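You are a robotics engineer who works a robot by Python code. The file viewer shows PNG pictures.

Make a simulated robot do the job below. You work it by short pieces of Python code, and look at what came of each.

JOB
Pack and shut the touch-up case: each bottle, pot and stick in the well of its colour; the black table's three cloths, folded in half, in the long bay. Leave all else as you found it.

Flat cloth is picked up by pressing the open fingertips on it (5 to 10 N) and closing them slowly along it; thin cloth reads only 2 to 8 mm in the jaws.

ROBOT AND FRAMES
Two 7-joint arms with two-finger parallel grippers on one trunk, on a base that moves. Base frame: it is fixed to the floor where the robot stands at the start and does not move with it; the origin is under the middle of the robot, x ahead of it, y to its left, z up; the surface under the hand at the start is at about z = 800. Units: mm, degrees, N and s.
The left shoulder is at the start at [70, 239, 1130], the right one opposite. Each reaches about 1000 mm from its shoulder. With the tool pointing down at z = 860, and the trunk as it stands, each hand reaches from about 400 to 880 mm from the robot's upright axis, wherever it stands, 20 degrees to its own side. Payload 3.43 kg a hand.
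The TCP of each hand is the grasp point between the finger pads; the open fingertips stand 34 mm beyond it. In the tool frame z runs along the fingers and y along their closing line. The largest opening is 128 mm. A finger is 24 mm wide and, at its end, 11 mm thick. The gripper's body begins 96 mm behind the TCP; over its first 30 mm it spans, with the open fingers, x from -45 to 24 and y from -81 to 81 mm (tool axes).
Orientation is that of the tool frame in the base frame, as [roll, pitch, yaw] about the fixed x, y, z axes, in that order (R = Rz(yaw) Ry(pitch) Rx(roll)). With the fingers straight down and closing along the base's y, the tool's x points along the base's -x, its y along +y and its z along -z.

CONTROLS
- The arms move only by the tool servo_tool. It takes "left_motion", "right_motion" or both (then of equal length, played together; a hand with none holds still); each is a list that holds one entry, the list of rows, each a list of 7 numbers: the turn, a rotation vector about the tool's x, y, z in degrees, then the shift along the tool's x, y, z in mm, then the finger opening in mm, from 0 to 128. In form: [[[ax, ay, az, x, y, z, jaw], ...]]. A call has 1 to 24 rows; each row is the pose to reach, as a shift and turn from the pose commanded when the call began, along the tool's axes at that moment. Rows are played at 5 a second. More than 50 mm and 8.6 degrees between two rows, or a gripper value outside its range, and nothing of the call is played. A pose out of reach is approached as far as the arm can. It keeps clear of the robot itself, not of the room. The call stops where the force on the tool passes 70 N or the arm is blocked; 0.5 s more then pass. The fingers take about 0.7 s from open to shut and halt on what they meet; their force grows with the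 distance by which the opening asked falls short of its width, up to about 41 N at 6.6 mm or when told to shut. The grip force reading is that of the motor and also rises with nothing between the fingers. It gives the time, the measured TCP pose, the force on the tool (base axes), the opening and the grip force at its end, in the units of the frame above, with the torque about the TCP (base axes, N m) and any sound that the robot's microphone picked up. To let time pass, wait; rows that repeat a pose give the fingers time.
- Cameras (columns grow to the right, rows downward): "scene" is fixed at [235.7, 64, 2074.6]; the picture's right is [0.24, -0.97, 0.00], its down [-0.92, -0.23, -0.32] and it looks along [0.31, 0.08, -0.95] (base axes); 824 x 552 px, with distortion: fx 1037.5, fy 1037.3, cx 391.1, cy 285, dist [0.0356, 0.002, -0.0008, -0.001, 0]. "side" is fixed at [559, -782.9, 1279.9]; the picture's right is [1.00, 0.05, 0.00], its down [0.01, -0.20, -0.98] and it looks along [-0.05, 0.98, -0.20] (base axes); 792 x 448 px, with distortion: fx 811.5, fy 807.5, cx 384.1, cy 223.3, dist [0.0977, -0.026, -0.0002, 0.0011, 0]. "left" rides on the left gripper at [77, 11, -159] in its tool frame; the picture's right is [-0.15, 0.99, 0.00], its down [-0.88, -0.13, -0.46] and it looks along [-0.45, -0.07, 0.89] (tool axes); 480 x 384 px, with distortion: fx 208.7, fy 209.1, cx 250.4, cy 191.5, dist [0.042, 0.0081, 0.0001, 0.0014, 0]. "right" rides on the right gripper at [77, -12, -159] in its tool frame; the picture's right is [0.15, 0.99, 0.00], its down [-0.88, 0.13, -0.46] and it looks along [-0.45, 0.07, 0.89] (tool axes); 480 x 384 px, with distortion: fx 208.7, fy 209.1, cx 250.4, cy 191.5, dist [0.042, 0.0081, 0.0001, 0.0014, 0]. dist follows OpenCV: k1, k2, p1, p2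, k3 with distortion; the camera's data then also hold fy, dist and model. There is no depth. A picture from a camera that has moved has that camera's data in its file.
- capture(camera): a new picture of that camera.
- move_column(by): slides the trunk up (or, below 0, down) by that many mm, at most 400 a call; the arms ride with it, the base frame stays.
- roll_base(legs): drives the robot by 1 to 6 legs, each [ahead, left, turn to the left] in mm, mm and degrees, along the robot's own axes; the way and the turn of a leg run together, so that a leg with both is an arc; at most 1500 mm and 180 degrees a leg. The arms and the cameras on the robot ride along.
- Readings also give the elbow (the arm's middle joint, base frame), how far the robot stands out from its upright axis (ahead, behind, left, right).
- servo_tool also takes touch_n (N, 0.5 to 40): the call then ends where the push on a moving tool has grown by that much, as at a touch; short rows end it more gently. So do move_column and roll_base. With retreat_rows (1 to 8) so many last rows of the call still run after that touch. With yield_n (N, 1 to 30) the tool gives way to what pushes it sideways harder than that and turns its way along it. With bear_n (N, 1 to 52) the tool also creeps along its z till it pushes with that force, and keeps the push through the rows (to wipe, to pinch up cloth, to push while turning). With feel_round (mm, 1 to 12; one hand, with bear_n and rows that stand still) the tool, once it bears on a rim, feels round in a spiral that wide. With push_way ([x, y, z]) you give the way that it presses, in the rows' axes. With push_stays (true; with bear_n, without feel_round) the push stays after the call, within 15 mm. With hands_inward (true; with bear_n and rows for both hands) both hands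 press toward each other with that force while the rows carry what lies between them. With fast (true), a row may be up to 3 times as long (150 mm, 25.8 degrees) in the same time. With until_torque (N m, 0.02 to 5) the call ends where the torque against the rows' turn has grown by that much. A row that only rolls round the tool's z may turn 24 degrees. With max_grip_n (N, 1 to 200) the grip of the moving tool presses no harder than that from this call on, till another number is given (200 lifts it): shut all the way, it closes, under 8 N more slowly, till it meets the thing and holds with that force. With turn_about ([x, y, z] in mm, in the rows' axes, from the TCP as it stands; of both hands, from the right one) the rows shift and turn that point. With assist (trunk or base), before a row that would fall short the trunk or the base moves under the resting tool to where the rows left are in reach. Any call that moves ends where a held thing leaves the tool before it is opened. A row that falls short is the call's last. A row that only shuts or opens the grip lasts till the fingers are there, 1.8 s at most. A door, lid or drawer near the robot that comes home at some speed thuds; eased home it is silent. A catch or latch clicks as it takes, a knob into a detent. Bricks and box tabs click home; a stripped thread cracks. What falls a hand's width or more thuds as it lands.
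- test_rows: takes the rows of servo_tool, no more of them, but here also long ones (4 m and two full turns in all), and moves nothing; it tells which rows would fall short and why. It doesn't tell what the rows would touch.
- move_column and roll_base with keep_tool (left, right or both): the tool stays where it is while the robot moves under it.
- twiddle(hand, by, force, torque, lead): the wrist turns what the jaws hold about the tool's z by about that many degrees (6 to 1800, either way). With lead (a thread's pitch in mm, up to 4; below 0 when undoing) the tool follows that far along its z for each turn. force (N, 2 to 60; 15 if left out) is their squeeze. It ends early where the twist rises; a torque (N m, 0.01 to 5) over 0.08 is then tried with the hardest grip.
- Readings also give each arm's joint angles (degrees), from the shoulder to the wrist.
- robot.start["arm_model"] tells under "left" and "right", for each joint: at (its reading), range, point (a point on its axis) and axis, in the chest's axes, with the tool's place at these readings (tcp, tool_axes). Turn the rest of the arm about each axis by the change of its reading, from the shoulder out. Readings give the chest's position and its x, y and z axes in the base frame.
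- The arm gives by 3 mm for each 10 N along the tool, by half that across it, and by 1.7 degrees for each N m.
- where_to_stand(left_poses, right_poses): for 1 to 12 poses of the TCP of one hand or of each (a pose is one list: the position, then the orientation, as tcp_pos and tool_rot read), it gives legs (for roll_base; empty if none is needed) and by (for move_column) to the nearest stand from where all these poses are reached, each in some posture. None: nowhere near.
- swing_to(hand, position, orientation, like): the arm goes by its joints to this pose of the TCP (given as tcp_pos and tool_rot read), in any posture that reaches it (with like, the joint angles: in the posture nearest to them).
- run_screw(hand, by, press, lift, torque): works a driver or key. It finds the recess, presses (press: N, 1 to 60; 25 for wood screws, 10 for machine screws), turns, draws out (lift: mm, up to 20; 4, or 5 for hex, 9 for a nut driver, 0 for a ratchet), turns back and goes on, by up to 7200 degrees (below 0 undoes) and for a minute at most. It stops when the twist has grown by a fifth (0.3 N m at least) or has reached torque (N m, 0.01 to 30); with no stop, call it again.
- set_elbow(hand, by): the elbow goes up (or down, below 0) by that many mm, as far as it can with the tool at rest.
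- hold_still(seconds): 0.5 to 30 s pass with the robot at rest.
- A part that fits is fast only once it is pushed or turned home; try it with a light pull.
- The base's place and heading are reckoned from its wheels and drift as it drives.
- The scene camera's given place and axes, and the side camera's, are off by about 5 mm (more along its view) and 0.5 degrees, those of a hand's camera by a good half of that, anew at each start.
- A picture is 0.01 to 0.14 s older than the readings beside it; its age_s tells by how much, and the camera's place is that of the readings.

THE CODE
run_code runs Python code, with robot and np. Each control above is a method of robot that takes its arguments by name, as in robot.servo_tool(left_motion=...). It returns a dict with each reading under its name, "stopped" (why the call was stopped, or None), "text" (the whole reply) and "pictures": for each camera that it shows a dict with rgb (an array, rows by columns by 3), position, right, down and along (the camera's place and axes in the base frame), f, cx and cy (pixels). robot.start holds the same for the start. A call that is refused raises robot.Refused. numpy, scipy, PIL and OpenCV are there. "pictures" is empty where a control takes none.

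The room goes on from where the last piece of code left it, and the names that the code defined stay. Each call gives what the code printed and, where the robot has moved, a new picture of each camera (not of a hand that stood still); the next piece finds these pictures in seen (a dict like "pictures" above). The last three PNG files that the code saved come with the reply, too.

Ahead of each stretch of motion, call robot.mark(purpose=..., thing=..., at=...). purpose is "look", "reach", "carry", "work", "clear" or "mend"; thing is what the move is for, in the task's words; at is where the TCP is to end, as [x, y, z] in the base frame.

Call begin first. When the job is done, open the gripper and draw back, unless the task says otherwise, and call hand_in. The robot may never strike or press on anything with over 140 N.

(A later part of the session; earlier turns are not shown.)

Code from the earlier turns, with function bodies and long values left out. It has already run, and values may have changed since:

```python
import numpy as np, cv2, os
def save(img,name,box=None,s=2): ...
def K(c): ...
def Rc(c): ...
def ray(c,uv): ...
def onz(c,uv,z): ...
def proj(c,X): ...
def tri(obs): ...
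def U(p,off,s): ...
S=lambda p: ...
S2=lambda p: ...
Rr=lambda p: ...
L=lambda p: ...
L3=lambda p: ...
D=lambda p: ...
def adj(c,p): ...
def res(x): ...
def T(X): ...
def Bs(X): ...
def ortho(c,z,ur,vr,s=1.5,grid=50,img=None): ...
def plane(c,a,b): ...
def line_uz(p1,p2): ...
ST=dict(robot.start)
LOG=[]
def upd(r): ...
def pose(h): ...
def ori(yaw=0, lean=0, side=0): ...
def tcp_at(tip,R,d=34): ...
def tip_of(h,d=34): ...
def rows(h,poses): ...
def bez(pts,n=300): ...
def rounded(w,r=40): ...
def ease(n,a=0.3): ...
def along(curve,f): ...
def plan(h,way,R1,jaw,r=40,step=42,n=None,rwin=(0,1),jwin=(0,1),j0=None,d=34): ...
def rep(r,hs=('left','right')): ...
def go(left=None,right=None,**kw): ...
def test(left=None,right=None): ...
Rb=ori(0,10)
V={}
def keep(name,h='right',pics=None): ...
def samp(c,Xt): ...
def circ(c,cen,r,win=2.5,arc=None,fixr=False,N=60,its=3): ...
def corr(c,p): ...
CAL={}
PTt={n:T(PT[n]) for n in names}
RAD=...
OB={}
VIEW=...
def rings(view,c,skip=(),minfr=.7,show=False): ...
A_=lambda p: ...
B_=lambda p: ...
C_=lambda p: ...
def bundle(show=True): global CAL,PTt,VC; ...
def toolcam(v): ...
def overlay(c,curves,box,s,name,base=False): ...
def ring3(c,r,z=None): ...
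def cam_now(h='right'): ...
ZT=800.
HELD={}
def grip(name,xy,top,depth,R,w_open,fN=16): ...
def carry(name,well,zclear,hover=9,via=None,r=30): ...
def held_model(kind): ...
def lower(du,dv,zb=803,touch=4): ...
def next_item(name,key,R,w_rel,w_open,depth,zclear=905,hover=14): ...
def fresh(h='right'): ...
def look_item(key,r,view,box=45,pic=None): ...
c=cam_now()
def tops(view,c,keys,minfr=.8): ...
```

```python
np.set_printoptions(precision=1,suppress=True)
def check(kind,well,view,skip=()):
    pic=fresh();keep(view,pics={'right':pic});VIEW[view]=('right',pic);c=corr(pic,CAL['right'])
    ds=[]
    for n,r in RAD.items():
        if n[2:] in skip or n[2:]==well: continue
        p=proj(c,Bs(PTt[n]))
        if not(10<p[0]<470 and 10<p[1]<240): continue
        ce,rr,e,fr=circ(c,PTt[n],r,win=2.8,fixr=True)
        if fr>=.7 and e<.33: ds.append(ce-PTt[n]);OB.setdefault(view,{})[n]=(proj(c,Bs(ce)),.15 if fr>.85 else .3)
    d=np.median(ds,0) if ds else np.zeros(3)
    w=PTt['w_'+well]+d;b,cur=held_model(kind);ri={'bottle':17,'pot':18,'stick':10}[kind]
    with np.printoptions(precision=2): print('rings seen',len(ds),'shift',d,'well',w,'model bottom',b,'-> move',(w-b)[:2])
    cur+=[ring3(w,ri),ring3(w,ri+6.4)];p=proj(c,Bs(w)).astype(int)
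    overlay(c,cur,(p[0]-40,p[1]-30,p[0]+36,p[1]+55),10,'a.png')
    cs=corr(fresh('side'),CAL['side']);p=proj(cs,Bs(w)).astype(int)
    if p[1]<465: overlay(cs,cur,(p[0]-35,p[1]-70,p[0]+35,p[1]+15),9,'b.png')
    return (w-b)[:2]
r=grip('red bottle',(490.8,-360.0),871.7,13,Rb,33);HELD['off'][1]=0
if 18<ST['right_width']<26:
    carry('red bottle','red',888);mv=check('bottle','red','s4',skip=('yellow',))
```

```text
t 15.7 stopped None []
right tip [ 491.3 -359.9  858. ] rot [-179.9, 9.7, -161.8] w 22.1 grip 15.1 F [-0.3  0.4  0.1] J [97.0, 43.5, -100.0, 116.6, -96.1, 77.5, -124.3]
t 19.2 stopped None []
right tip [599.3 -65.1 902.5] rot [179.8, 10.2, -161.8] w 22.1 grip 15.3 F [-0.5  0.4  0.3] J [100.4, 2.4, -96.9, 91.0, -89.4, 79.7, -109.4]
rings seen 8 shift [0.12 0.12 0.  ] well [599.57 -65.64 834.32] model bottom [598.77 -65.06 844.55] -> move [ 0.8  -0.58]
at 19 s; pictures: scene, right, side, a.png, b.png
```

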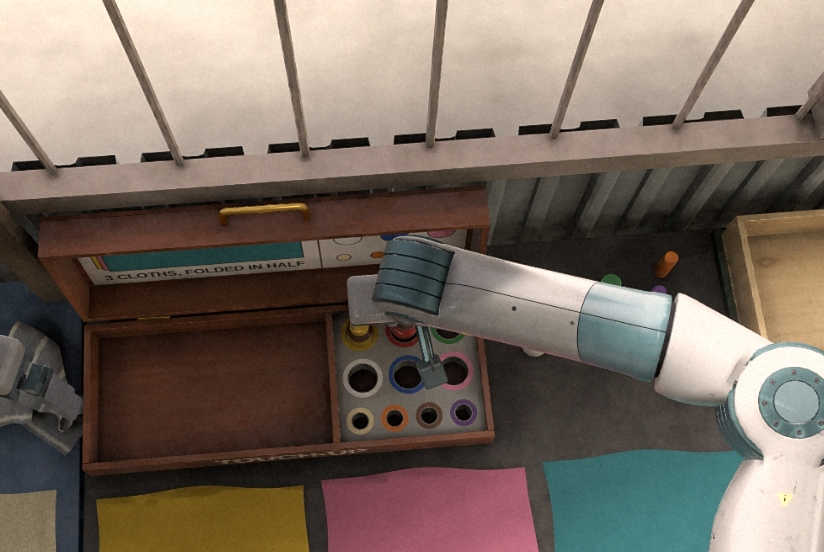

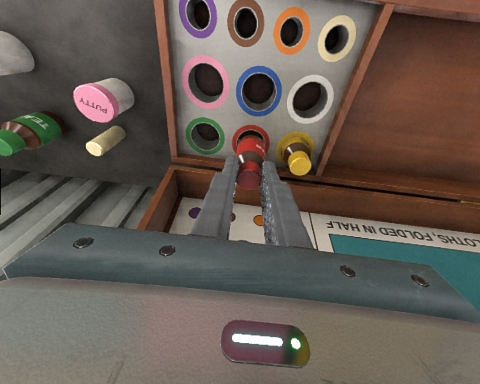

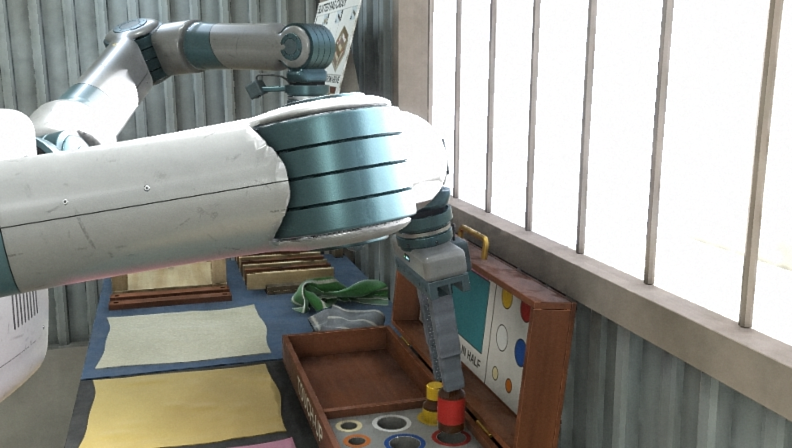

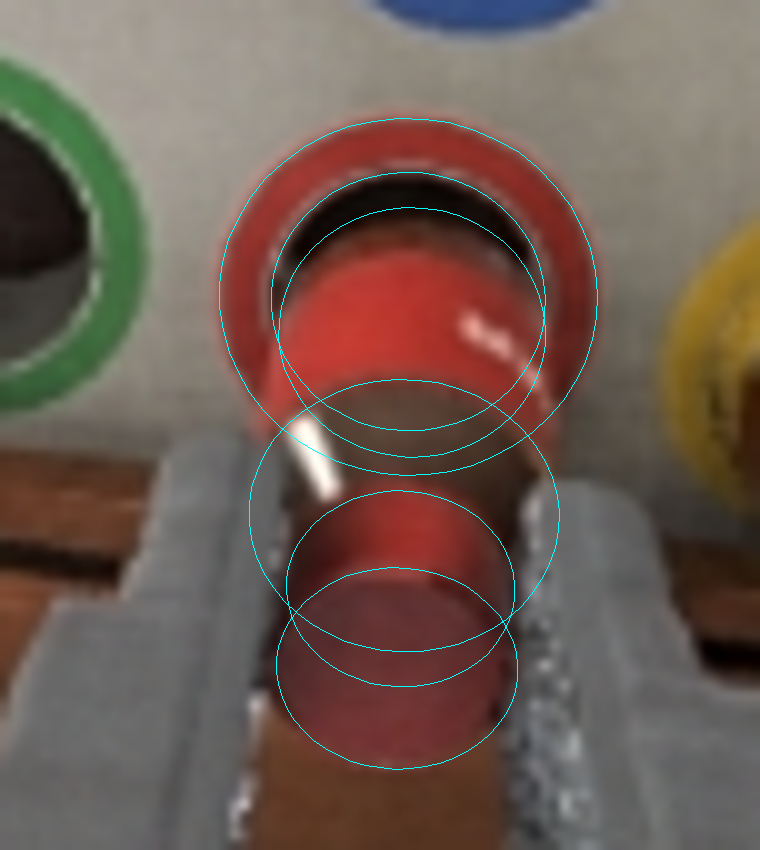

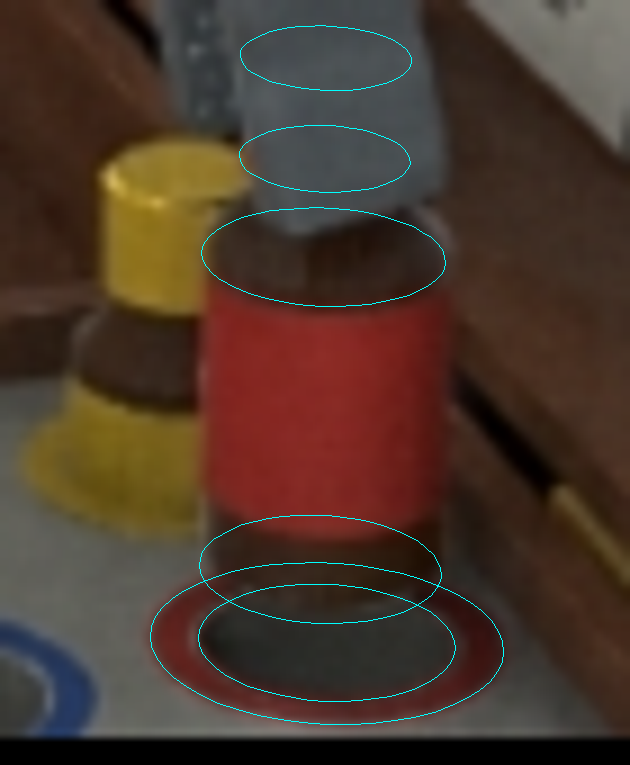

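```python
b=lower(0.1,-0.5)
if b[2]<808:
    next_item('green bottle','green',Rb,34,38,13,zclear=910)
    ce,e,fr=look_item('green',11.2,'s5')
```

```text
t 21.8 stopped stopped in row 9 (right hand): the force on the tool changed by as much as was asked; the commanded pose now lies on the row's line, as far along as the tool got []
right tip [600.3 -66.4 863.9] rot [179.8, 10.1, -161.8] w 22.1 grip 15.6 F [-0.5  0.3  1. ] J [97.4, 2.3, -99.0, 91.1, -92.5, 77.5, -108.7]
bottom [599.9 -66.4 805.9]
t 22.4 stopped None []
right tip [599.6 -65.8 863.8] rot [179.8, 10.1, -161.8] w 34.0 grip 0.0 F [-0.3  0.2  1.1] J [97.4, 2.3, -99.0, 91.2, -92.5, 77.5, -108.6]
t 25.0 stopped None []
right tip [ 629.7 -323.5  887. ] rot [-179.7, 10.0, -161.2] w 37.0 grip 0.0 F [-0.2  0.5  0.4] J [97.8, 27.0, -98.2, 89.5, -90.3, 78.2, -135.9]
green prior [ 627.6 -322.9  871.7] fit [ 628.2 -323.5  871.7] 11.18 0.27 0.88
at 25 s; pictures: scene, right, side, a.png
```

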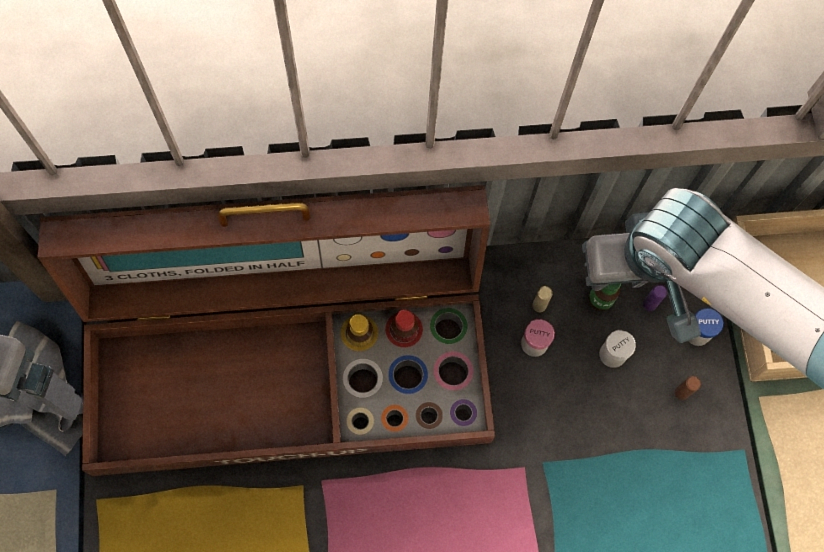

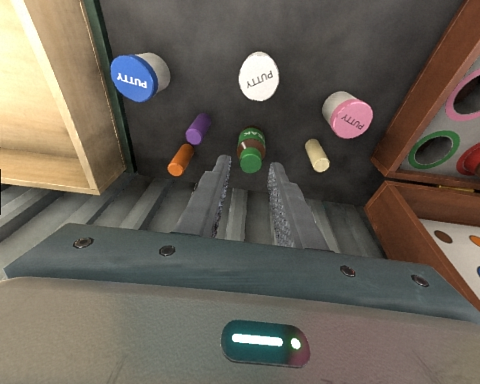

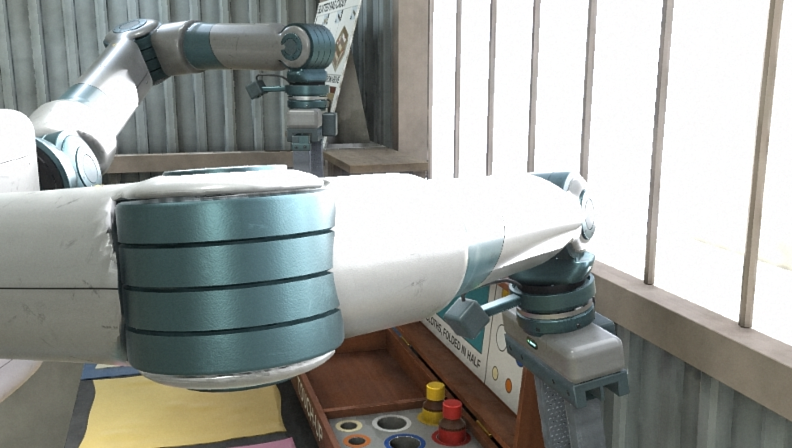

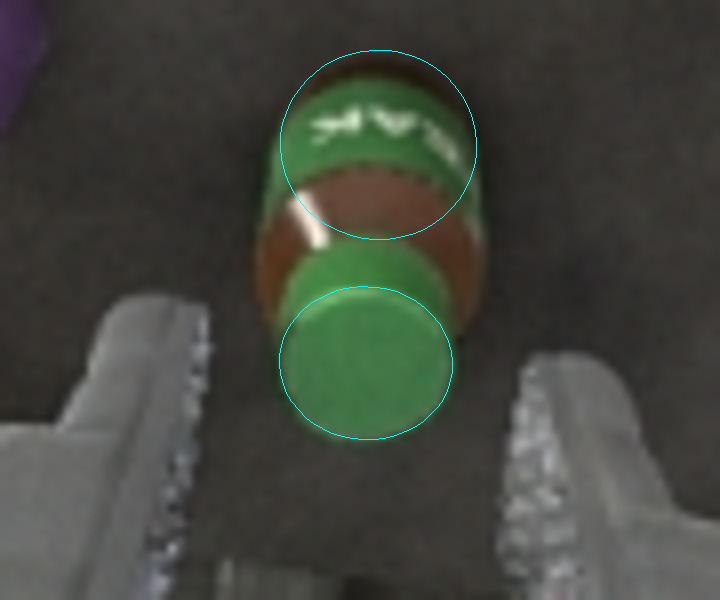

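```python
c=cam_now();VIEW['s5']=('right',V['s5']['cam'])
with np.printoptions(precision=2):
    rings('s5',c,skip=('yellow','red'));tops('s5',c,['green','pink','blue','white','cream','purple','orange'])
bundle(False)
for n in PTt:
    if n[0]=='t' or n=='w_green': print(n,PTt[n])
_grip=grip
def grip(name,xy,top,depth,R,w_open,fN=16):
    r=_grip(name,xy,top,depth,R,w_open,fN);p,R1=pose('right')
    bt=R1.inv().apply(Bs([xy[0],xy[1],ZT])-p);bt[1]=0;HELD['bt']=bt
    HELD['off']=T(R.apply(np.array([0,0,34])-bt));return r
def held_model(kind):
    p,R=pose('right');b=T(p+R.apply(HELD['bt']));H=HELD['top']
    if kind=='bottle': return b,[ring3(b,16),ring3(b,16,b[2]+44),ring3(b,11.2,b[2]+H)]
    if kind=='pot': return b,[ring3(b,17),ring3(b,17.8,b[2]+H),ring3(b,17.8,b[2]+H-10)]
    return b,[ring3(b,9),ring3(b,9,b[2]+H)]
r=grip('green bottle',(628.2,-323.5),871.7,13,Rb,33)
if 18<ST['right_width']<26:
    carry('green bottle','green',882);mv=check('bottle','green','s6',skip=('yellow','red'))
```

```text
green [ 0.64 -0.61  0.  ] 11.19 0.24 0.83
pink [ 0.27 -0.49  0.  ] 17.84 0.22 0.83
blue [0.53 0.19 0.  ] 17.83 0.21 0.88
white [ 0.07 -0.2   0.  ] 17.93 0.27 0.85
cream [ 0.19 -0.72  0.  ] 8.99 0.24 0.73
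purple [-0.02 -0.57  0.  ] 8.34 0.31 0.78
orange [ 0.41 -0.42  0.  ] 8.86 0.27 0.8
w_green [ 599.6 -121.6  834.4]
t_yellow [ 500.3 -217.5  871.7]
t_red [ 490.8 -359.8  871.7]
t_brown [ 498.4 -406.8  854.1]
t_white [ 554.3 -328.2  851.5]
t_pink [ 576.2 -230.9  851.5]
t_blue [ 574.  -440.   851.5]
t_green [ 628.1 -323.2  871.7]
t_cream [ 626.3 -243.7  854.1]
t_purple [ 617.  -385.8  854.2]
t_orange [ 660.5 -407.4  854.1]
t 26.6 stopped None []
right tip [ 629.8 -323.   858.7] rot [-180.0, 9.7, -161.7] w 21.6 grip 13.8 F [-0.3  0.5  0.8] J [95.5, 26.9, -99.0, 89.3, -92.0, 76.5, -135.3]
t 29.3 stopped None []
right tip [ 601.2 -121.7  902.2] rot [179.8, 10.2, -161.9] w 21.6 grip 13.8 F [-0.5  0.3  0.3] J [99.9, 9.1, -96.9, 94.1, -90.1, 79.7, -112.8]
rings seen 7 shift [0.09 0.2  0.  ] well [ 599.67 -121.37  834.4 ] model bottom [ 600.1  -121.53  843.54] -> move [-0.43  0.16]
at 29 s; pictures: scene, right, side, a.png, b.png
```

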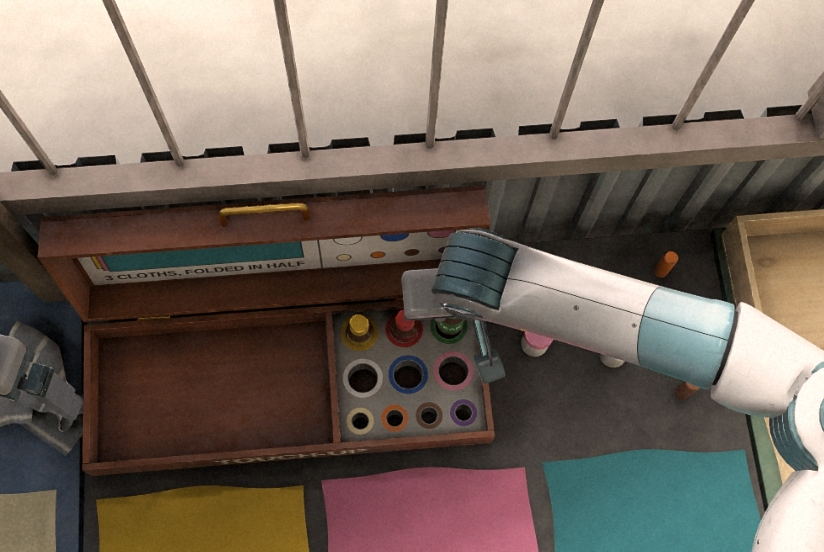

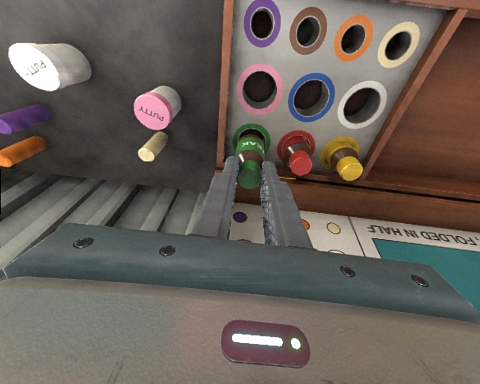

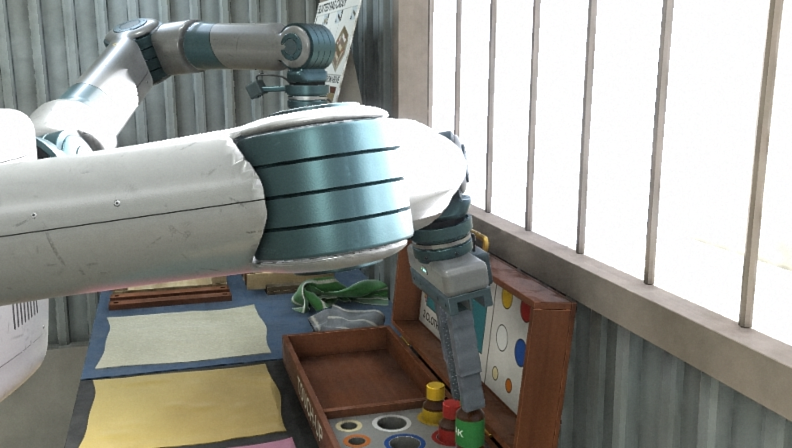

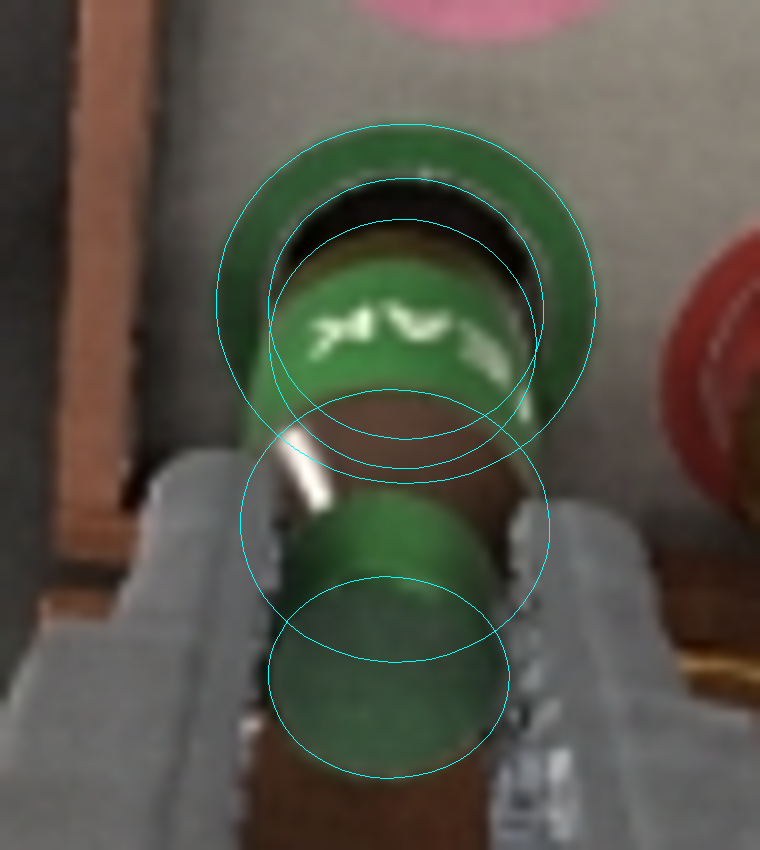

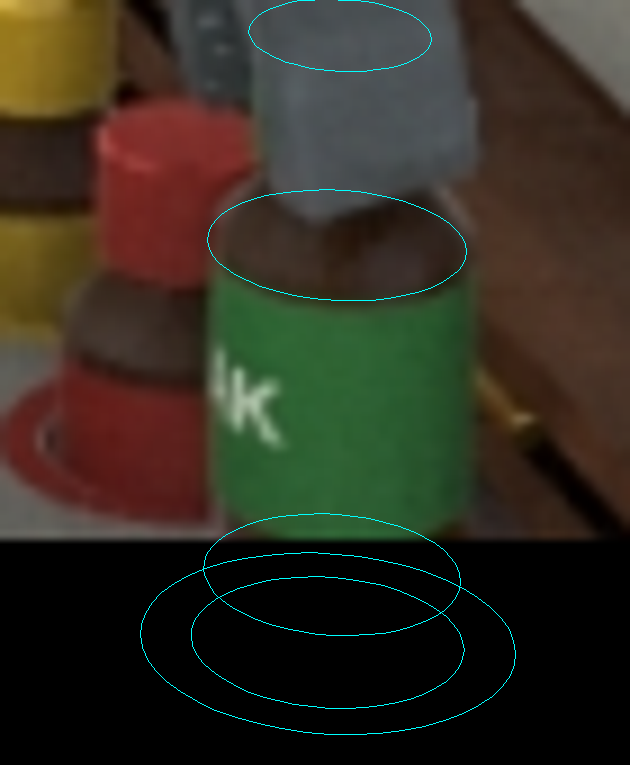

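```python
b=lower(-0.9,0.4)
Rv=ori(0,0)
if b[2]<808:
    next_item('white pot','white',Rv,34,52,11.5,zclear=900)
    ce,e,fr=look_item('white',17.9,'s7')
```

```text
t 31.9 stopped stopped in row 9 (right hand): the force on the tool changed by as much as was asked; the commanded pose now lies on the row's line, as far along as the tool got []
right tip [ 601.1 -121.2  864.7] rot [-179.9, 10.0, -161.8] w 21.6 grip 14.0 F [-0.1  0.6  0.5] J [97.6, 8.5, -99.6, 94.1, -92.6, 77.2, -111.9]
bottom [ 599.8 -121.2  806. ]
t 32.2 stopped None []
right tip [ 600.4 -121.5  864.5] rot [-179.8, 10.0, -161.8] w 33.6 grip 0.1 F [0.3 0.1 0.6] J [97.6, 8.6, -99.6, 94.2, -92.6, 77.2, -111.9]
t 34.9 stopped None []
right tip [ 554.2 -328.   865.6] rot [179.8, 0.1, -161.8] w 50.4 grip 0.1 F [-0.4 -0.6  0.5] J [97.9, 30.4, -100.3, 96.1, -83.9, 82.7, -133.5]
white prior [ 554.3 -328.2  851.5] fit [ 554.8 -328.1  851.5] 18.04 0.21 0.78
at 35 s; pictures: scene, right, side, a.png
```

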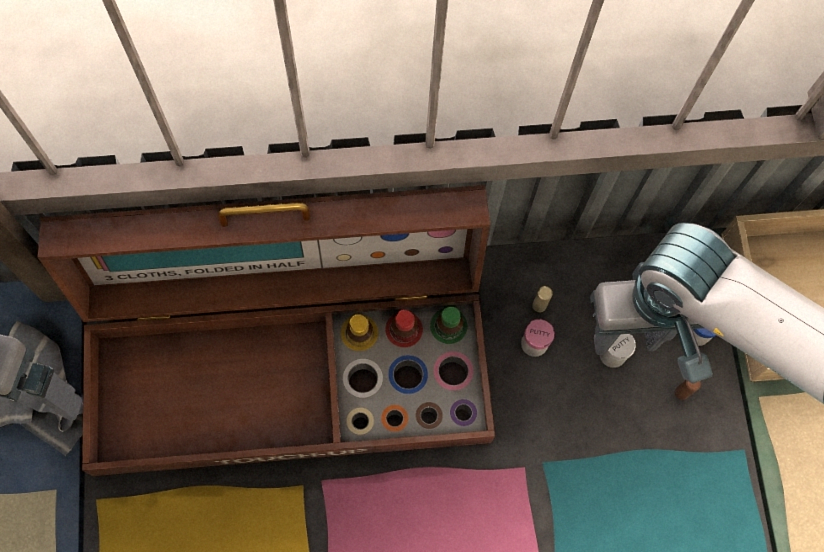

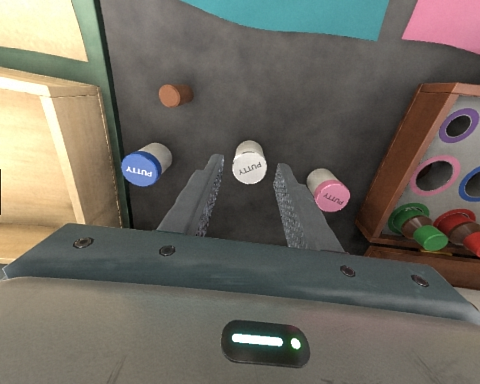

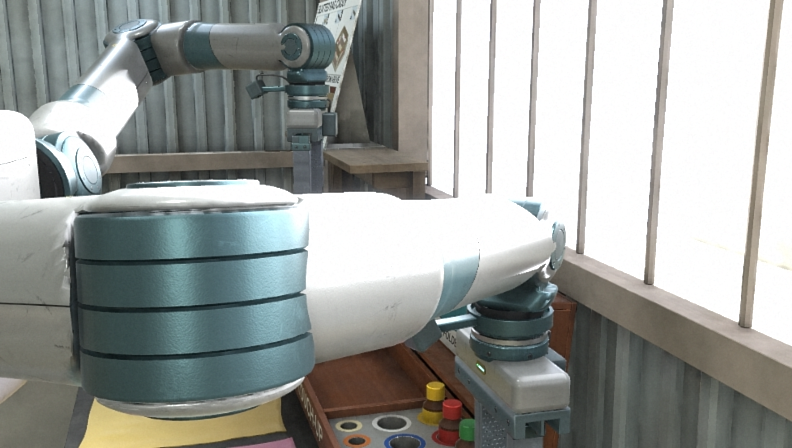

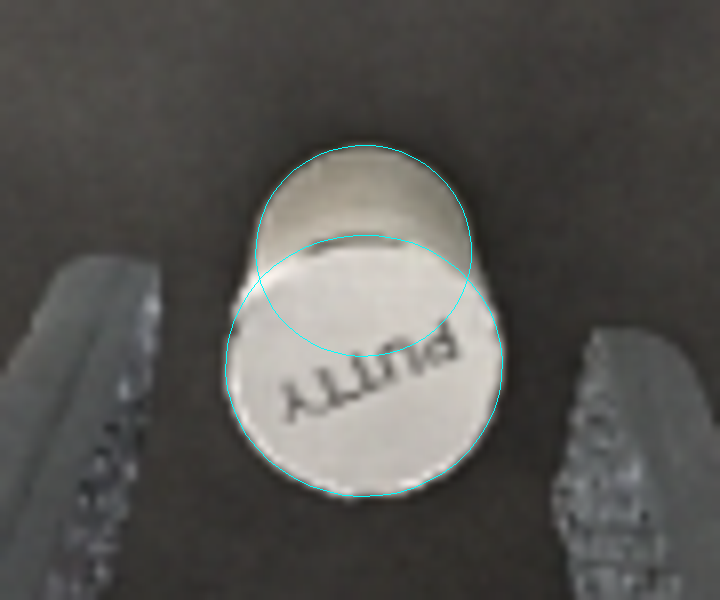

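```python
DONE=['yellow','red','green']
r=grip('white pot',(554.9,-328.1),851.5,11.5,Rv,47)
if 31<ST['right_width']<39:
    carry('white pot','white',874,r=24);mv=check('pot','white','s8',skip=DONE)
```

```text
t 36.6 stopped None []
right tip [ 555.4 -327.2  840. ] rot [-179.6, -0.2, -161.8] w 34.7 grip 13.3 F [-0.4 -0.2  0.9] J [95.9, 29.7, -101.2, 95.6, -86.0, 81.5, -133.1]
t 40.9 stopped None []
right tip [539.7 -10.7 885.1] rot [179.8, 0.2, -161.3] w 34.5 grip 16.1 F [-0.3 -0.  -0.1] J [99.4, -3.6, -96.8, 89.5, -80.8, 82.4, -106.7]
rings seen 6 shift [-0.02 -0.07  0.  ] well [541.42  -9.69 834.41] model bottom [539.49 -10.52 845.09] -> move [1.93 0.83]
at 41 s; pictures: scene, right, side, a.png, b.png
```

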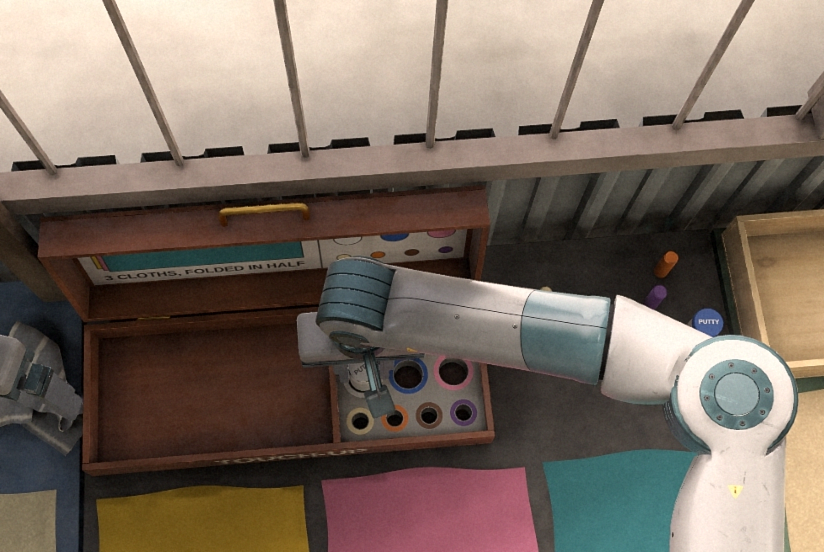

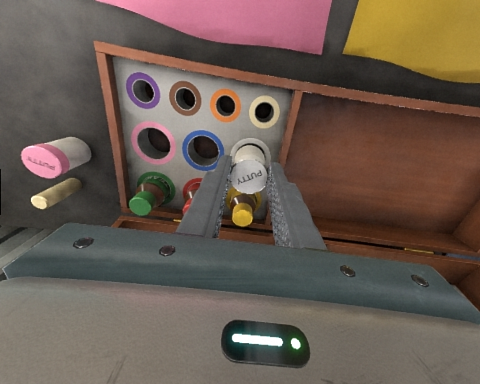

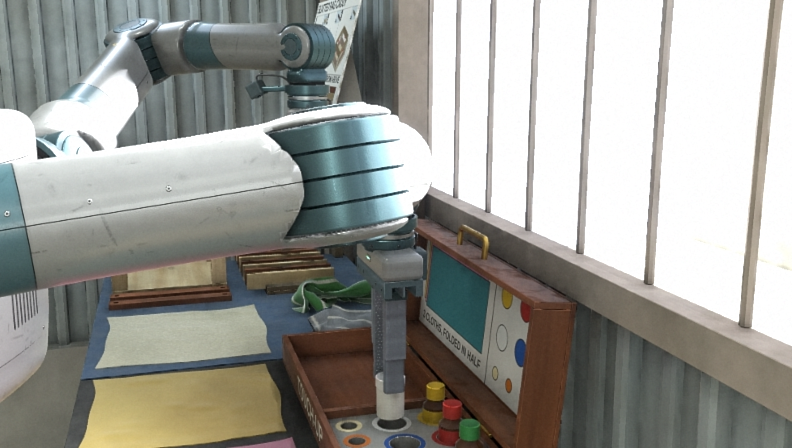

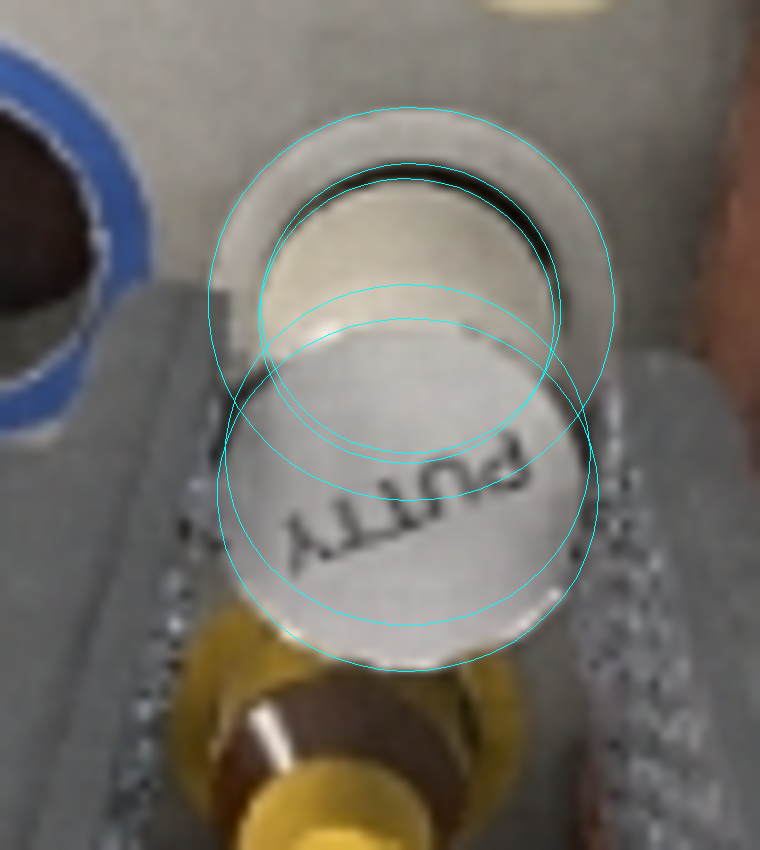

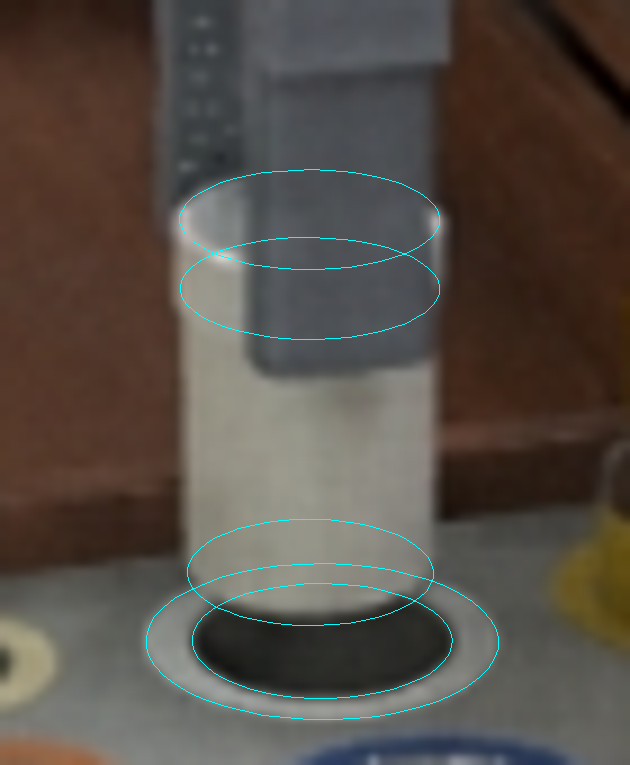

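```python
b=lower(1.9,0.9)
if b[2]<808:
    DONE.append('white')
    next_item('blue pot','blue',Rv,44,52,11.5,zclear=885)
    ce,e,fr=look_item('blue',17.9,'s9')
```

```text
t 43.5 stopped stopped in row 9 (right hand): the force on the tool changed by as much as was asked; the commanded pose now lies on the row's line, as far along as the tool got []
right tip [541.6  -9.9 846. ] rot [179.8, -0.1, -161.8] w 34.5 grip 15.8 F [-0.6  0.3  1. ] J [96.2, -4.1, -99.2, 88.8, -83.6, 80.3, -106.3]
bottom [541.2  -9.9 806. ]
t 44.1 stopped None []
right tip [541.8 -10.4 846. ] rot [179.9, -0.1, -161.8] w 44.6 grip 0.1 F [-0.6  0.1  0.9] J [96.2, -4.1, -99.2, 88.7, -83.5, 80.3, -106.3]
t 47.6 stopped None []
right tip [ 573.7 -439.2  866. ] rot [179.8, -0.3, -161.8] w 50.6 grip 0.1 F [-0.7 -0.5  0.9] J [96.9, 36.3, -99.9, 85.2, -83.8, 84.7, -150.0]
blue prior [ 574.  -440.   851.5] fit [ 574.3 -439.6  851.5] 17.57 0.32 0.9
at 48 s; pictures: scene, right, side, a.png
```

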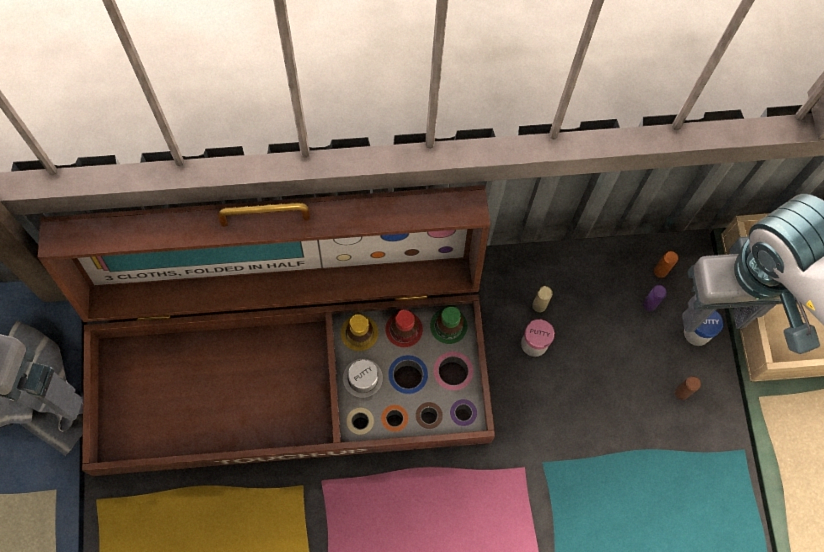

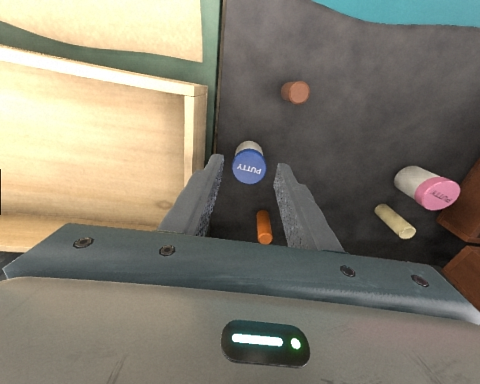

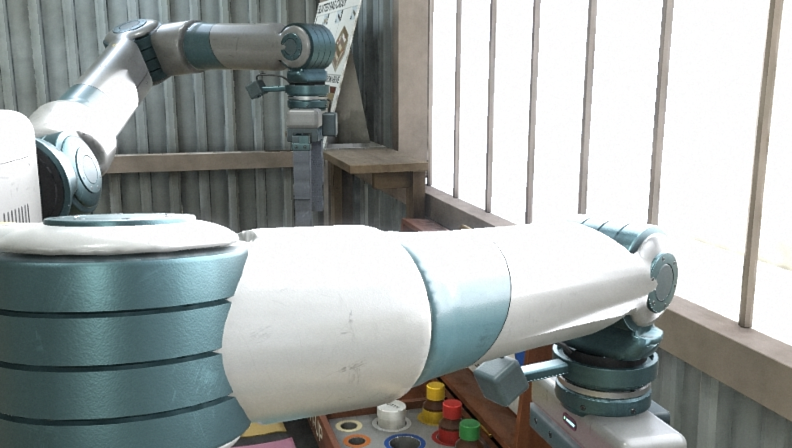

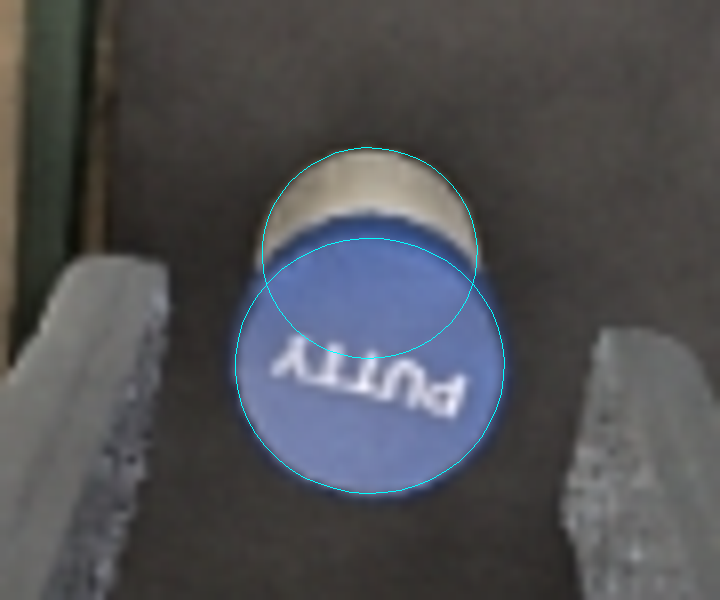

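```python
r=grip('blue pot',(574.4,-439.7),851.5,11.5,Rv,47)
if 31<ST['right_width']<39:
    carry('blue pot','blue',874,r=24);mv=check('pot','blue','s10',skip=DONE)
```

```text
t 49.5 stopped None []
right tip [ 574.2 -440.3  840.3] rot [-179.6, 0.3, -161.8] w 34.5 grip 15.2 F [-0.1 -0.3  0.7] J [94.8, 36.3, -100.5, 85.8, -86.1, 82.5, -149.4]
t 53.4 stopped None []
right tip [541.1 -65.5 884.7] rot [179.8, 0.1, -161.4] w 34.5 grip 15.7 F [-0.3 -0.1 -0.1] J [99.6, 3.0, -97.6, 93.6, -81.0, 82.1, -109.3]
rings seen 5 shift [-0.21  0.12  0.  ] well [541.31 -65.47 834.38] model bottom [541.16 -65.35 844.4 ] -> move [ 0.15 -0.12]
at 53 s; pictures: scene, right, side, a.png, b.png
```

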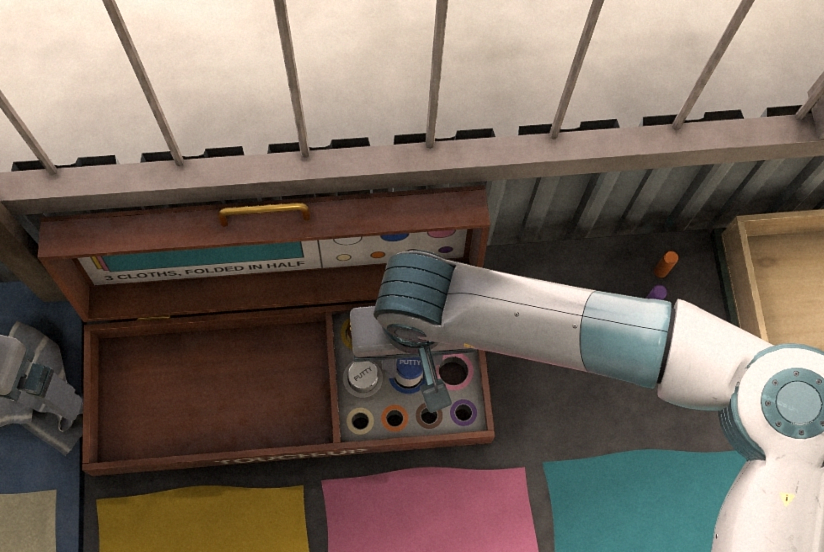

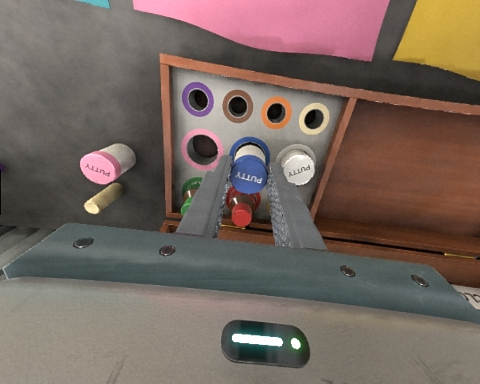

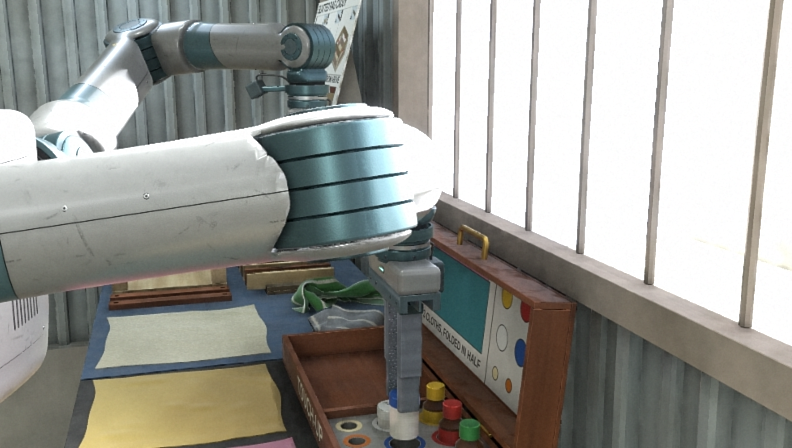

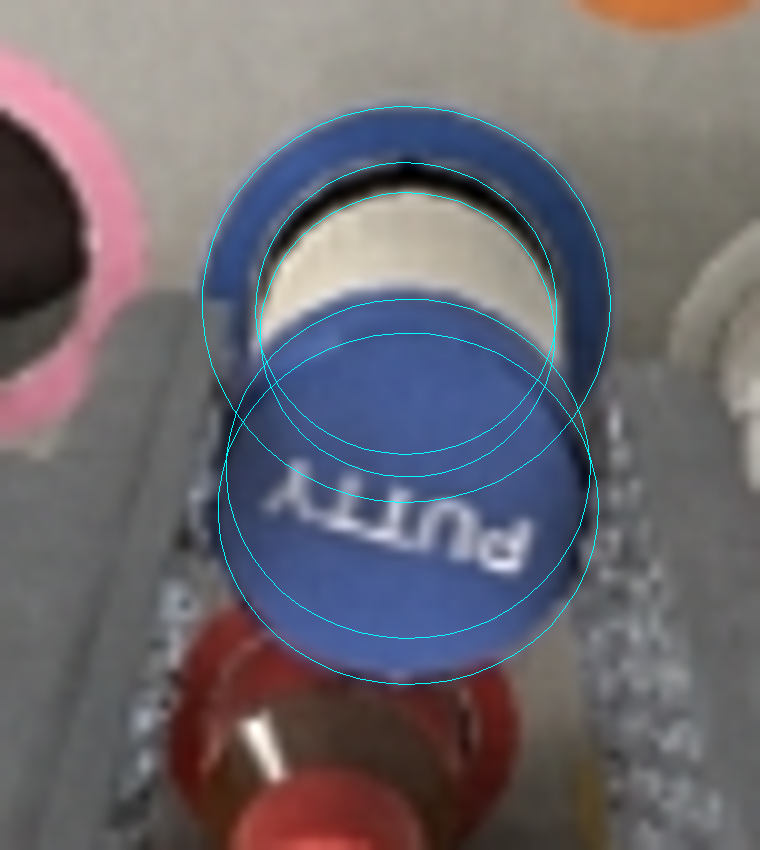

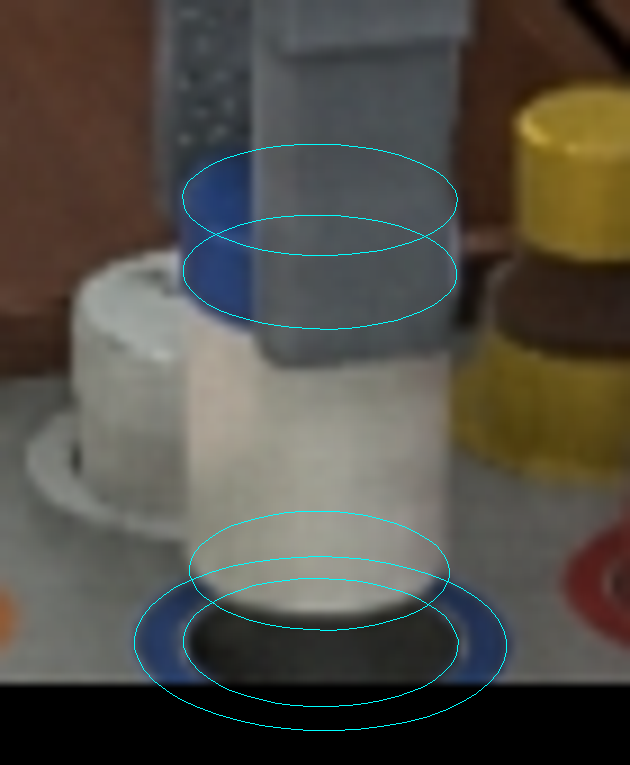

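```python
b=lower(0.4,-0.1)
if b[2]<808:
    DONE.append('blue')
    next_item('pink pot','pink',Rv,43,51,11.5,zclear=888)
    ce,e,fr=look_item('pink',17.9,'s11')
```

```text
t 56.0 stopped stopped in row 9 (right hand): the force on the tool changed by as much as was asked; the commanded pose now lies on the row's line, as far along as the tool got []
right tip [541.  -65.7 846.4] rot [179.9, 0.0, -161.8] w 34.5 grip 15.4 F [-0.4 -0.2  0.9] J [96.6, 2.8, -99.7, 93.6, -84.1, 80.0, -108.3]
bottom [541.  -65.7 806.1]
t 56.6 stopped None []
right tip [541.1 -66.2 846.2] rot [179.9, 0.0, -161.8] w 42.6 grip 0.1 F [-0.6 -0.5  0.4] J [96.5, 2.8, -99.7, 93.6, -84.1, 80.0, -108.4]
t 58.6 stopped None []
right tip [ 576.5 -230.3  866.2] rot [-179.8, -0.2, -161.8] w 49.5 grip 0.1 F [-0.3  0.2  0.7] J [97.3, 18.8, -99.4, 92.0, -83.4, 82.9, -126.0]
pink prior [ 576.2 -230.9  851.5] fit [ 576.2 -230.9  851.5] 18.17 0.27 0.77
at 59 s; pictures: scene, right, side, a.png
```

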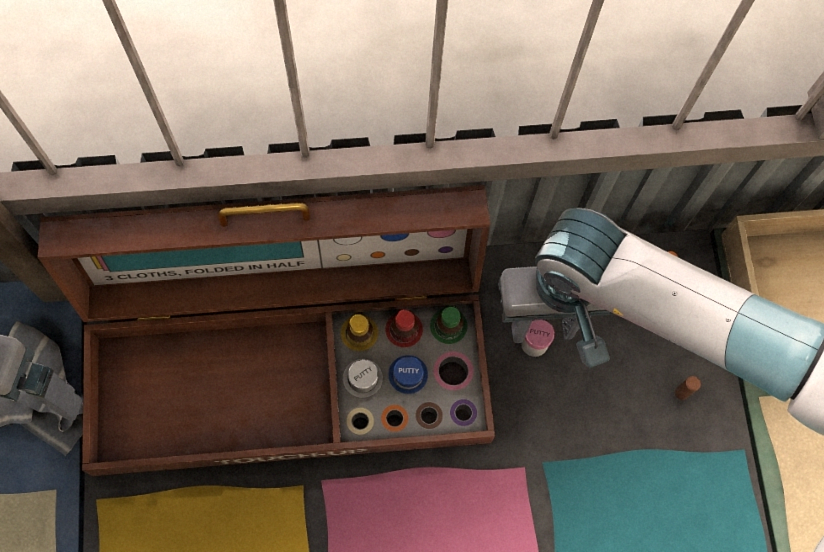

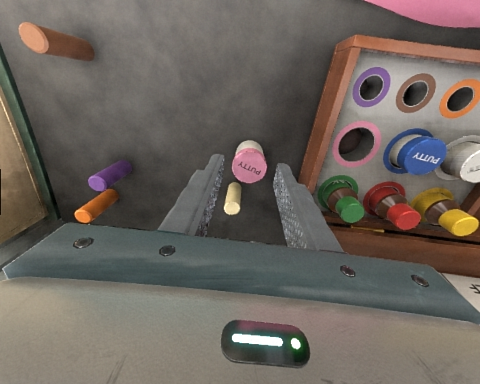

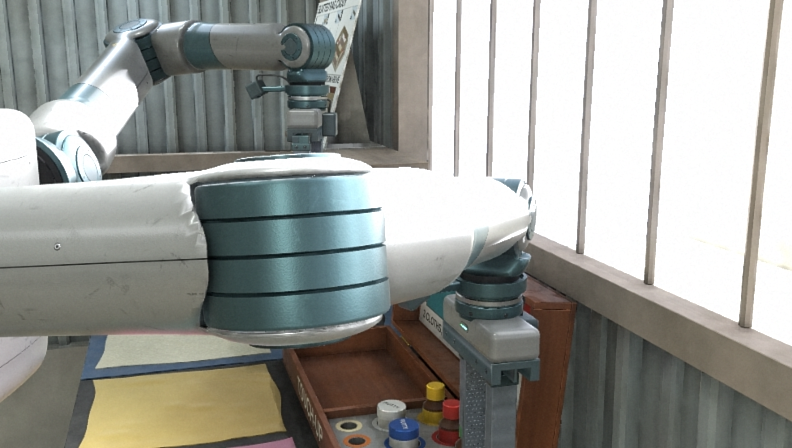

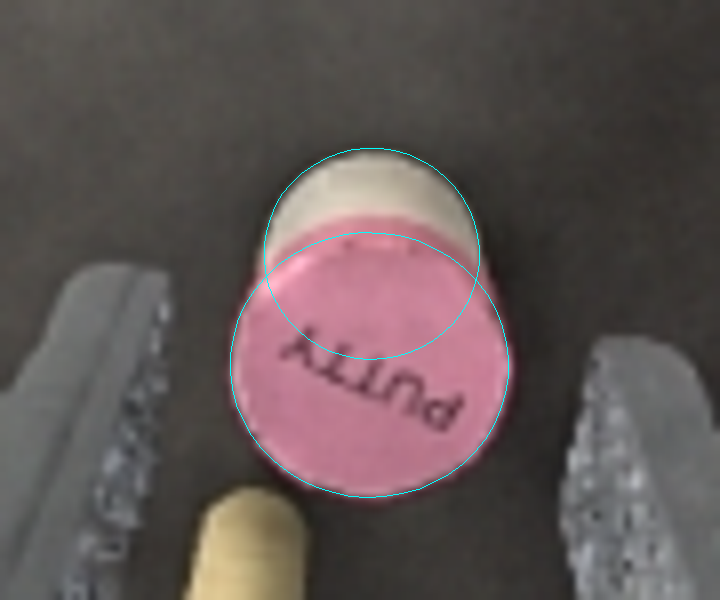

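```python
r=grip('pink pot',(576.4,-230.9),851.5,11.5,Rv,46)
if 31<ST['right_width']<39:
    carry('pink pot','pink',868,r=20);mv=check('pot','pink','s12',skip=DONE)
```

```text
t 60.3 stopped None []
right tip [ 576.2 -231.   839.7] rot [-180.0, -0.1, -161.9] w 34.7 grip 14.5 F [-0.3  0.2  0.3] J [95.1, 18.9, -100.3, 92.0, -85.5, 81.1, -125.8]
t 62.2 stopped None []
right tip [ 540.6 -121.2  883.6] rot [179.9, 0.0, -161.4] w 34.7 grip 14.3 F [-0.4 -0.3 -0.1] J [99.3, 9.6, -97.9, 97.0, -81.8, 82.5, -112.4]
rings seen 4 shift [-0.15  0.22  0.  ] well [ 541.49 -121.37  834.43] model bottom [ 540.79 -121.14  843.9 ] -> move [ 0.7  -0.24]
at 62 s; pictures: scene, right, side, a.png
```

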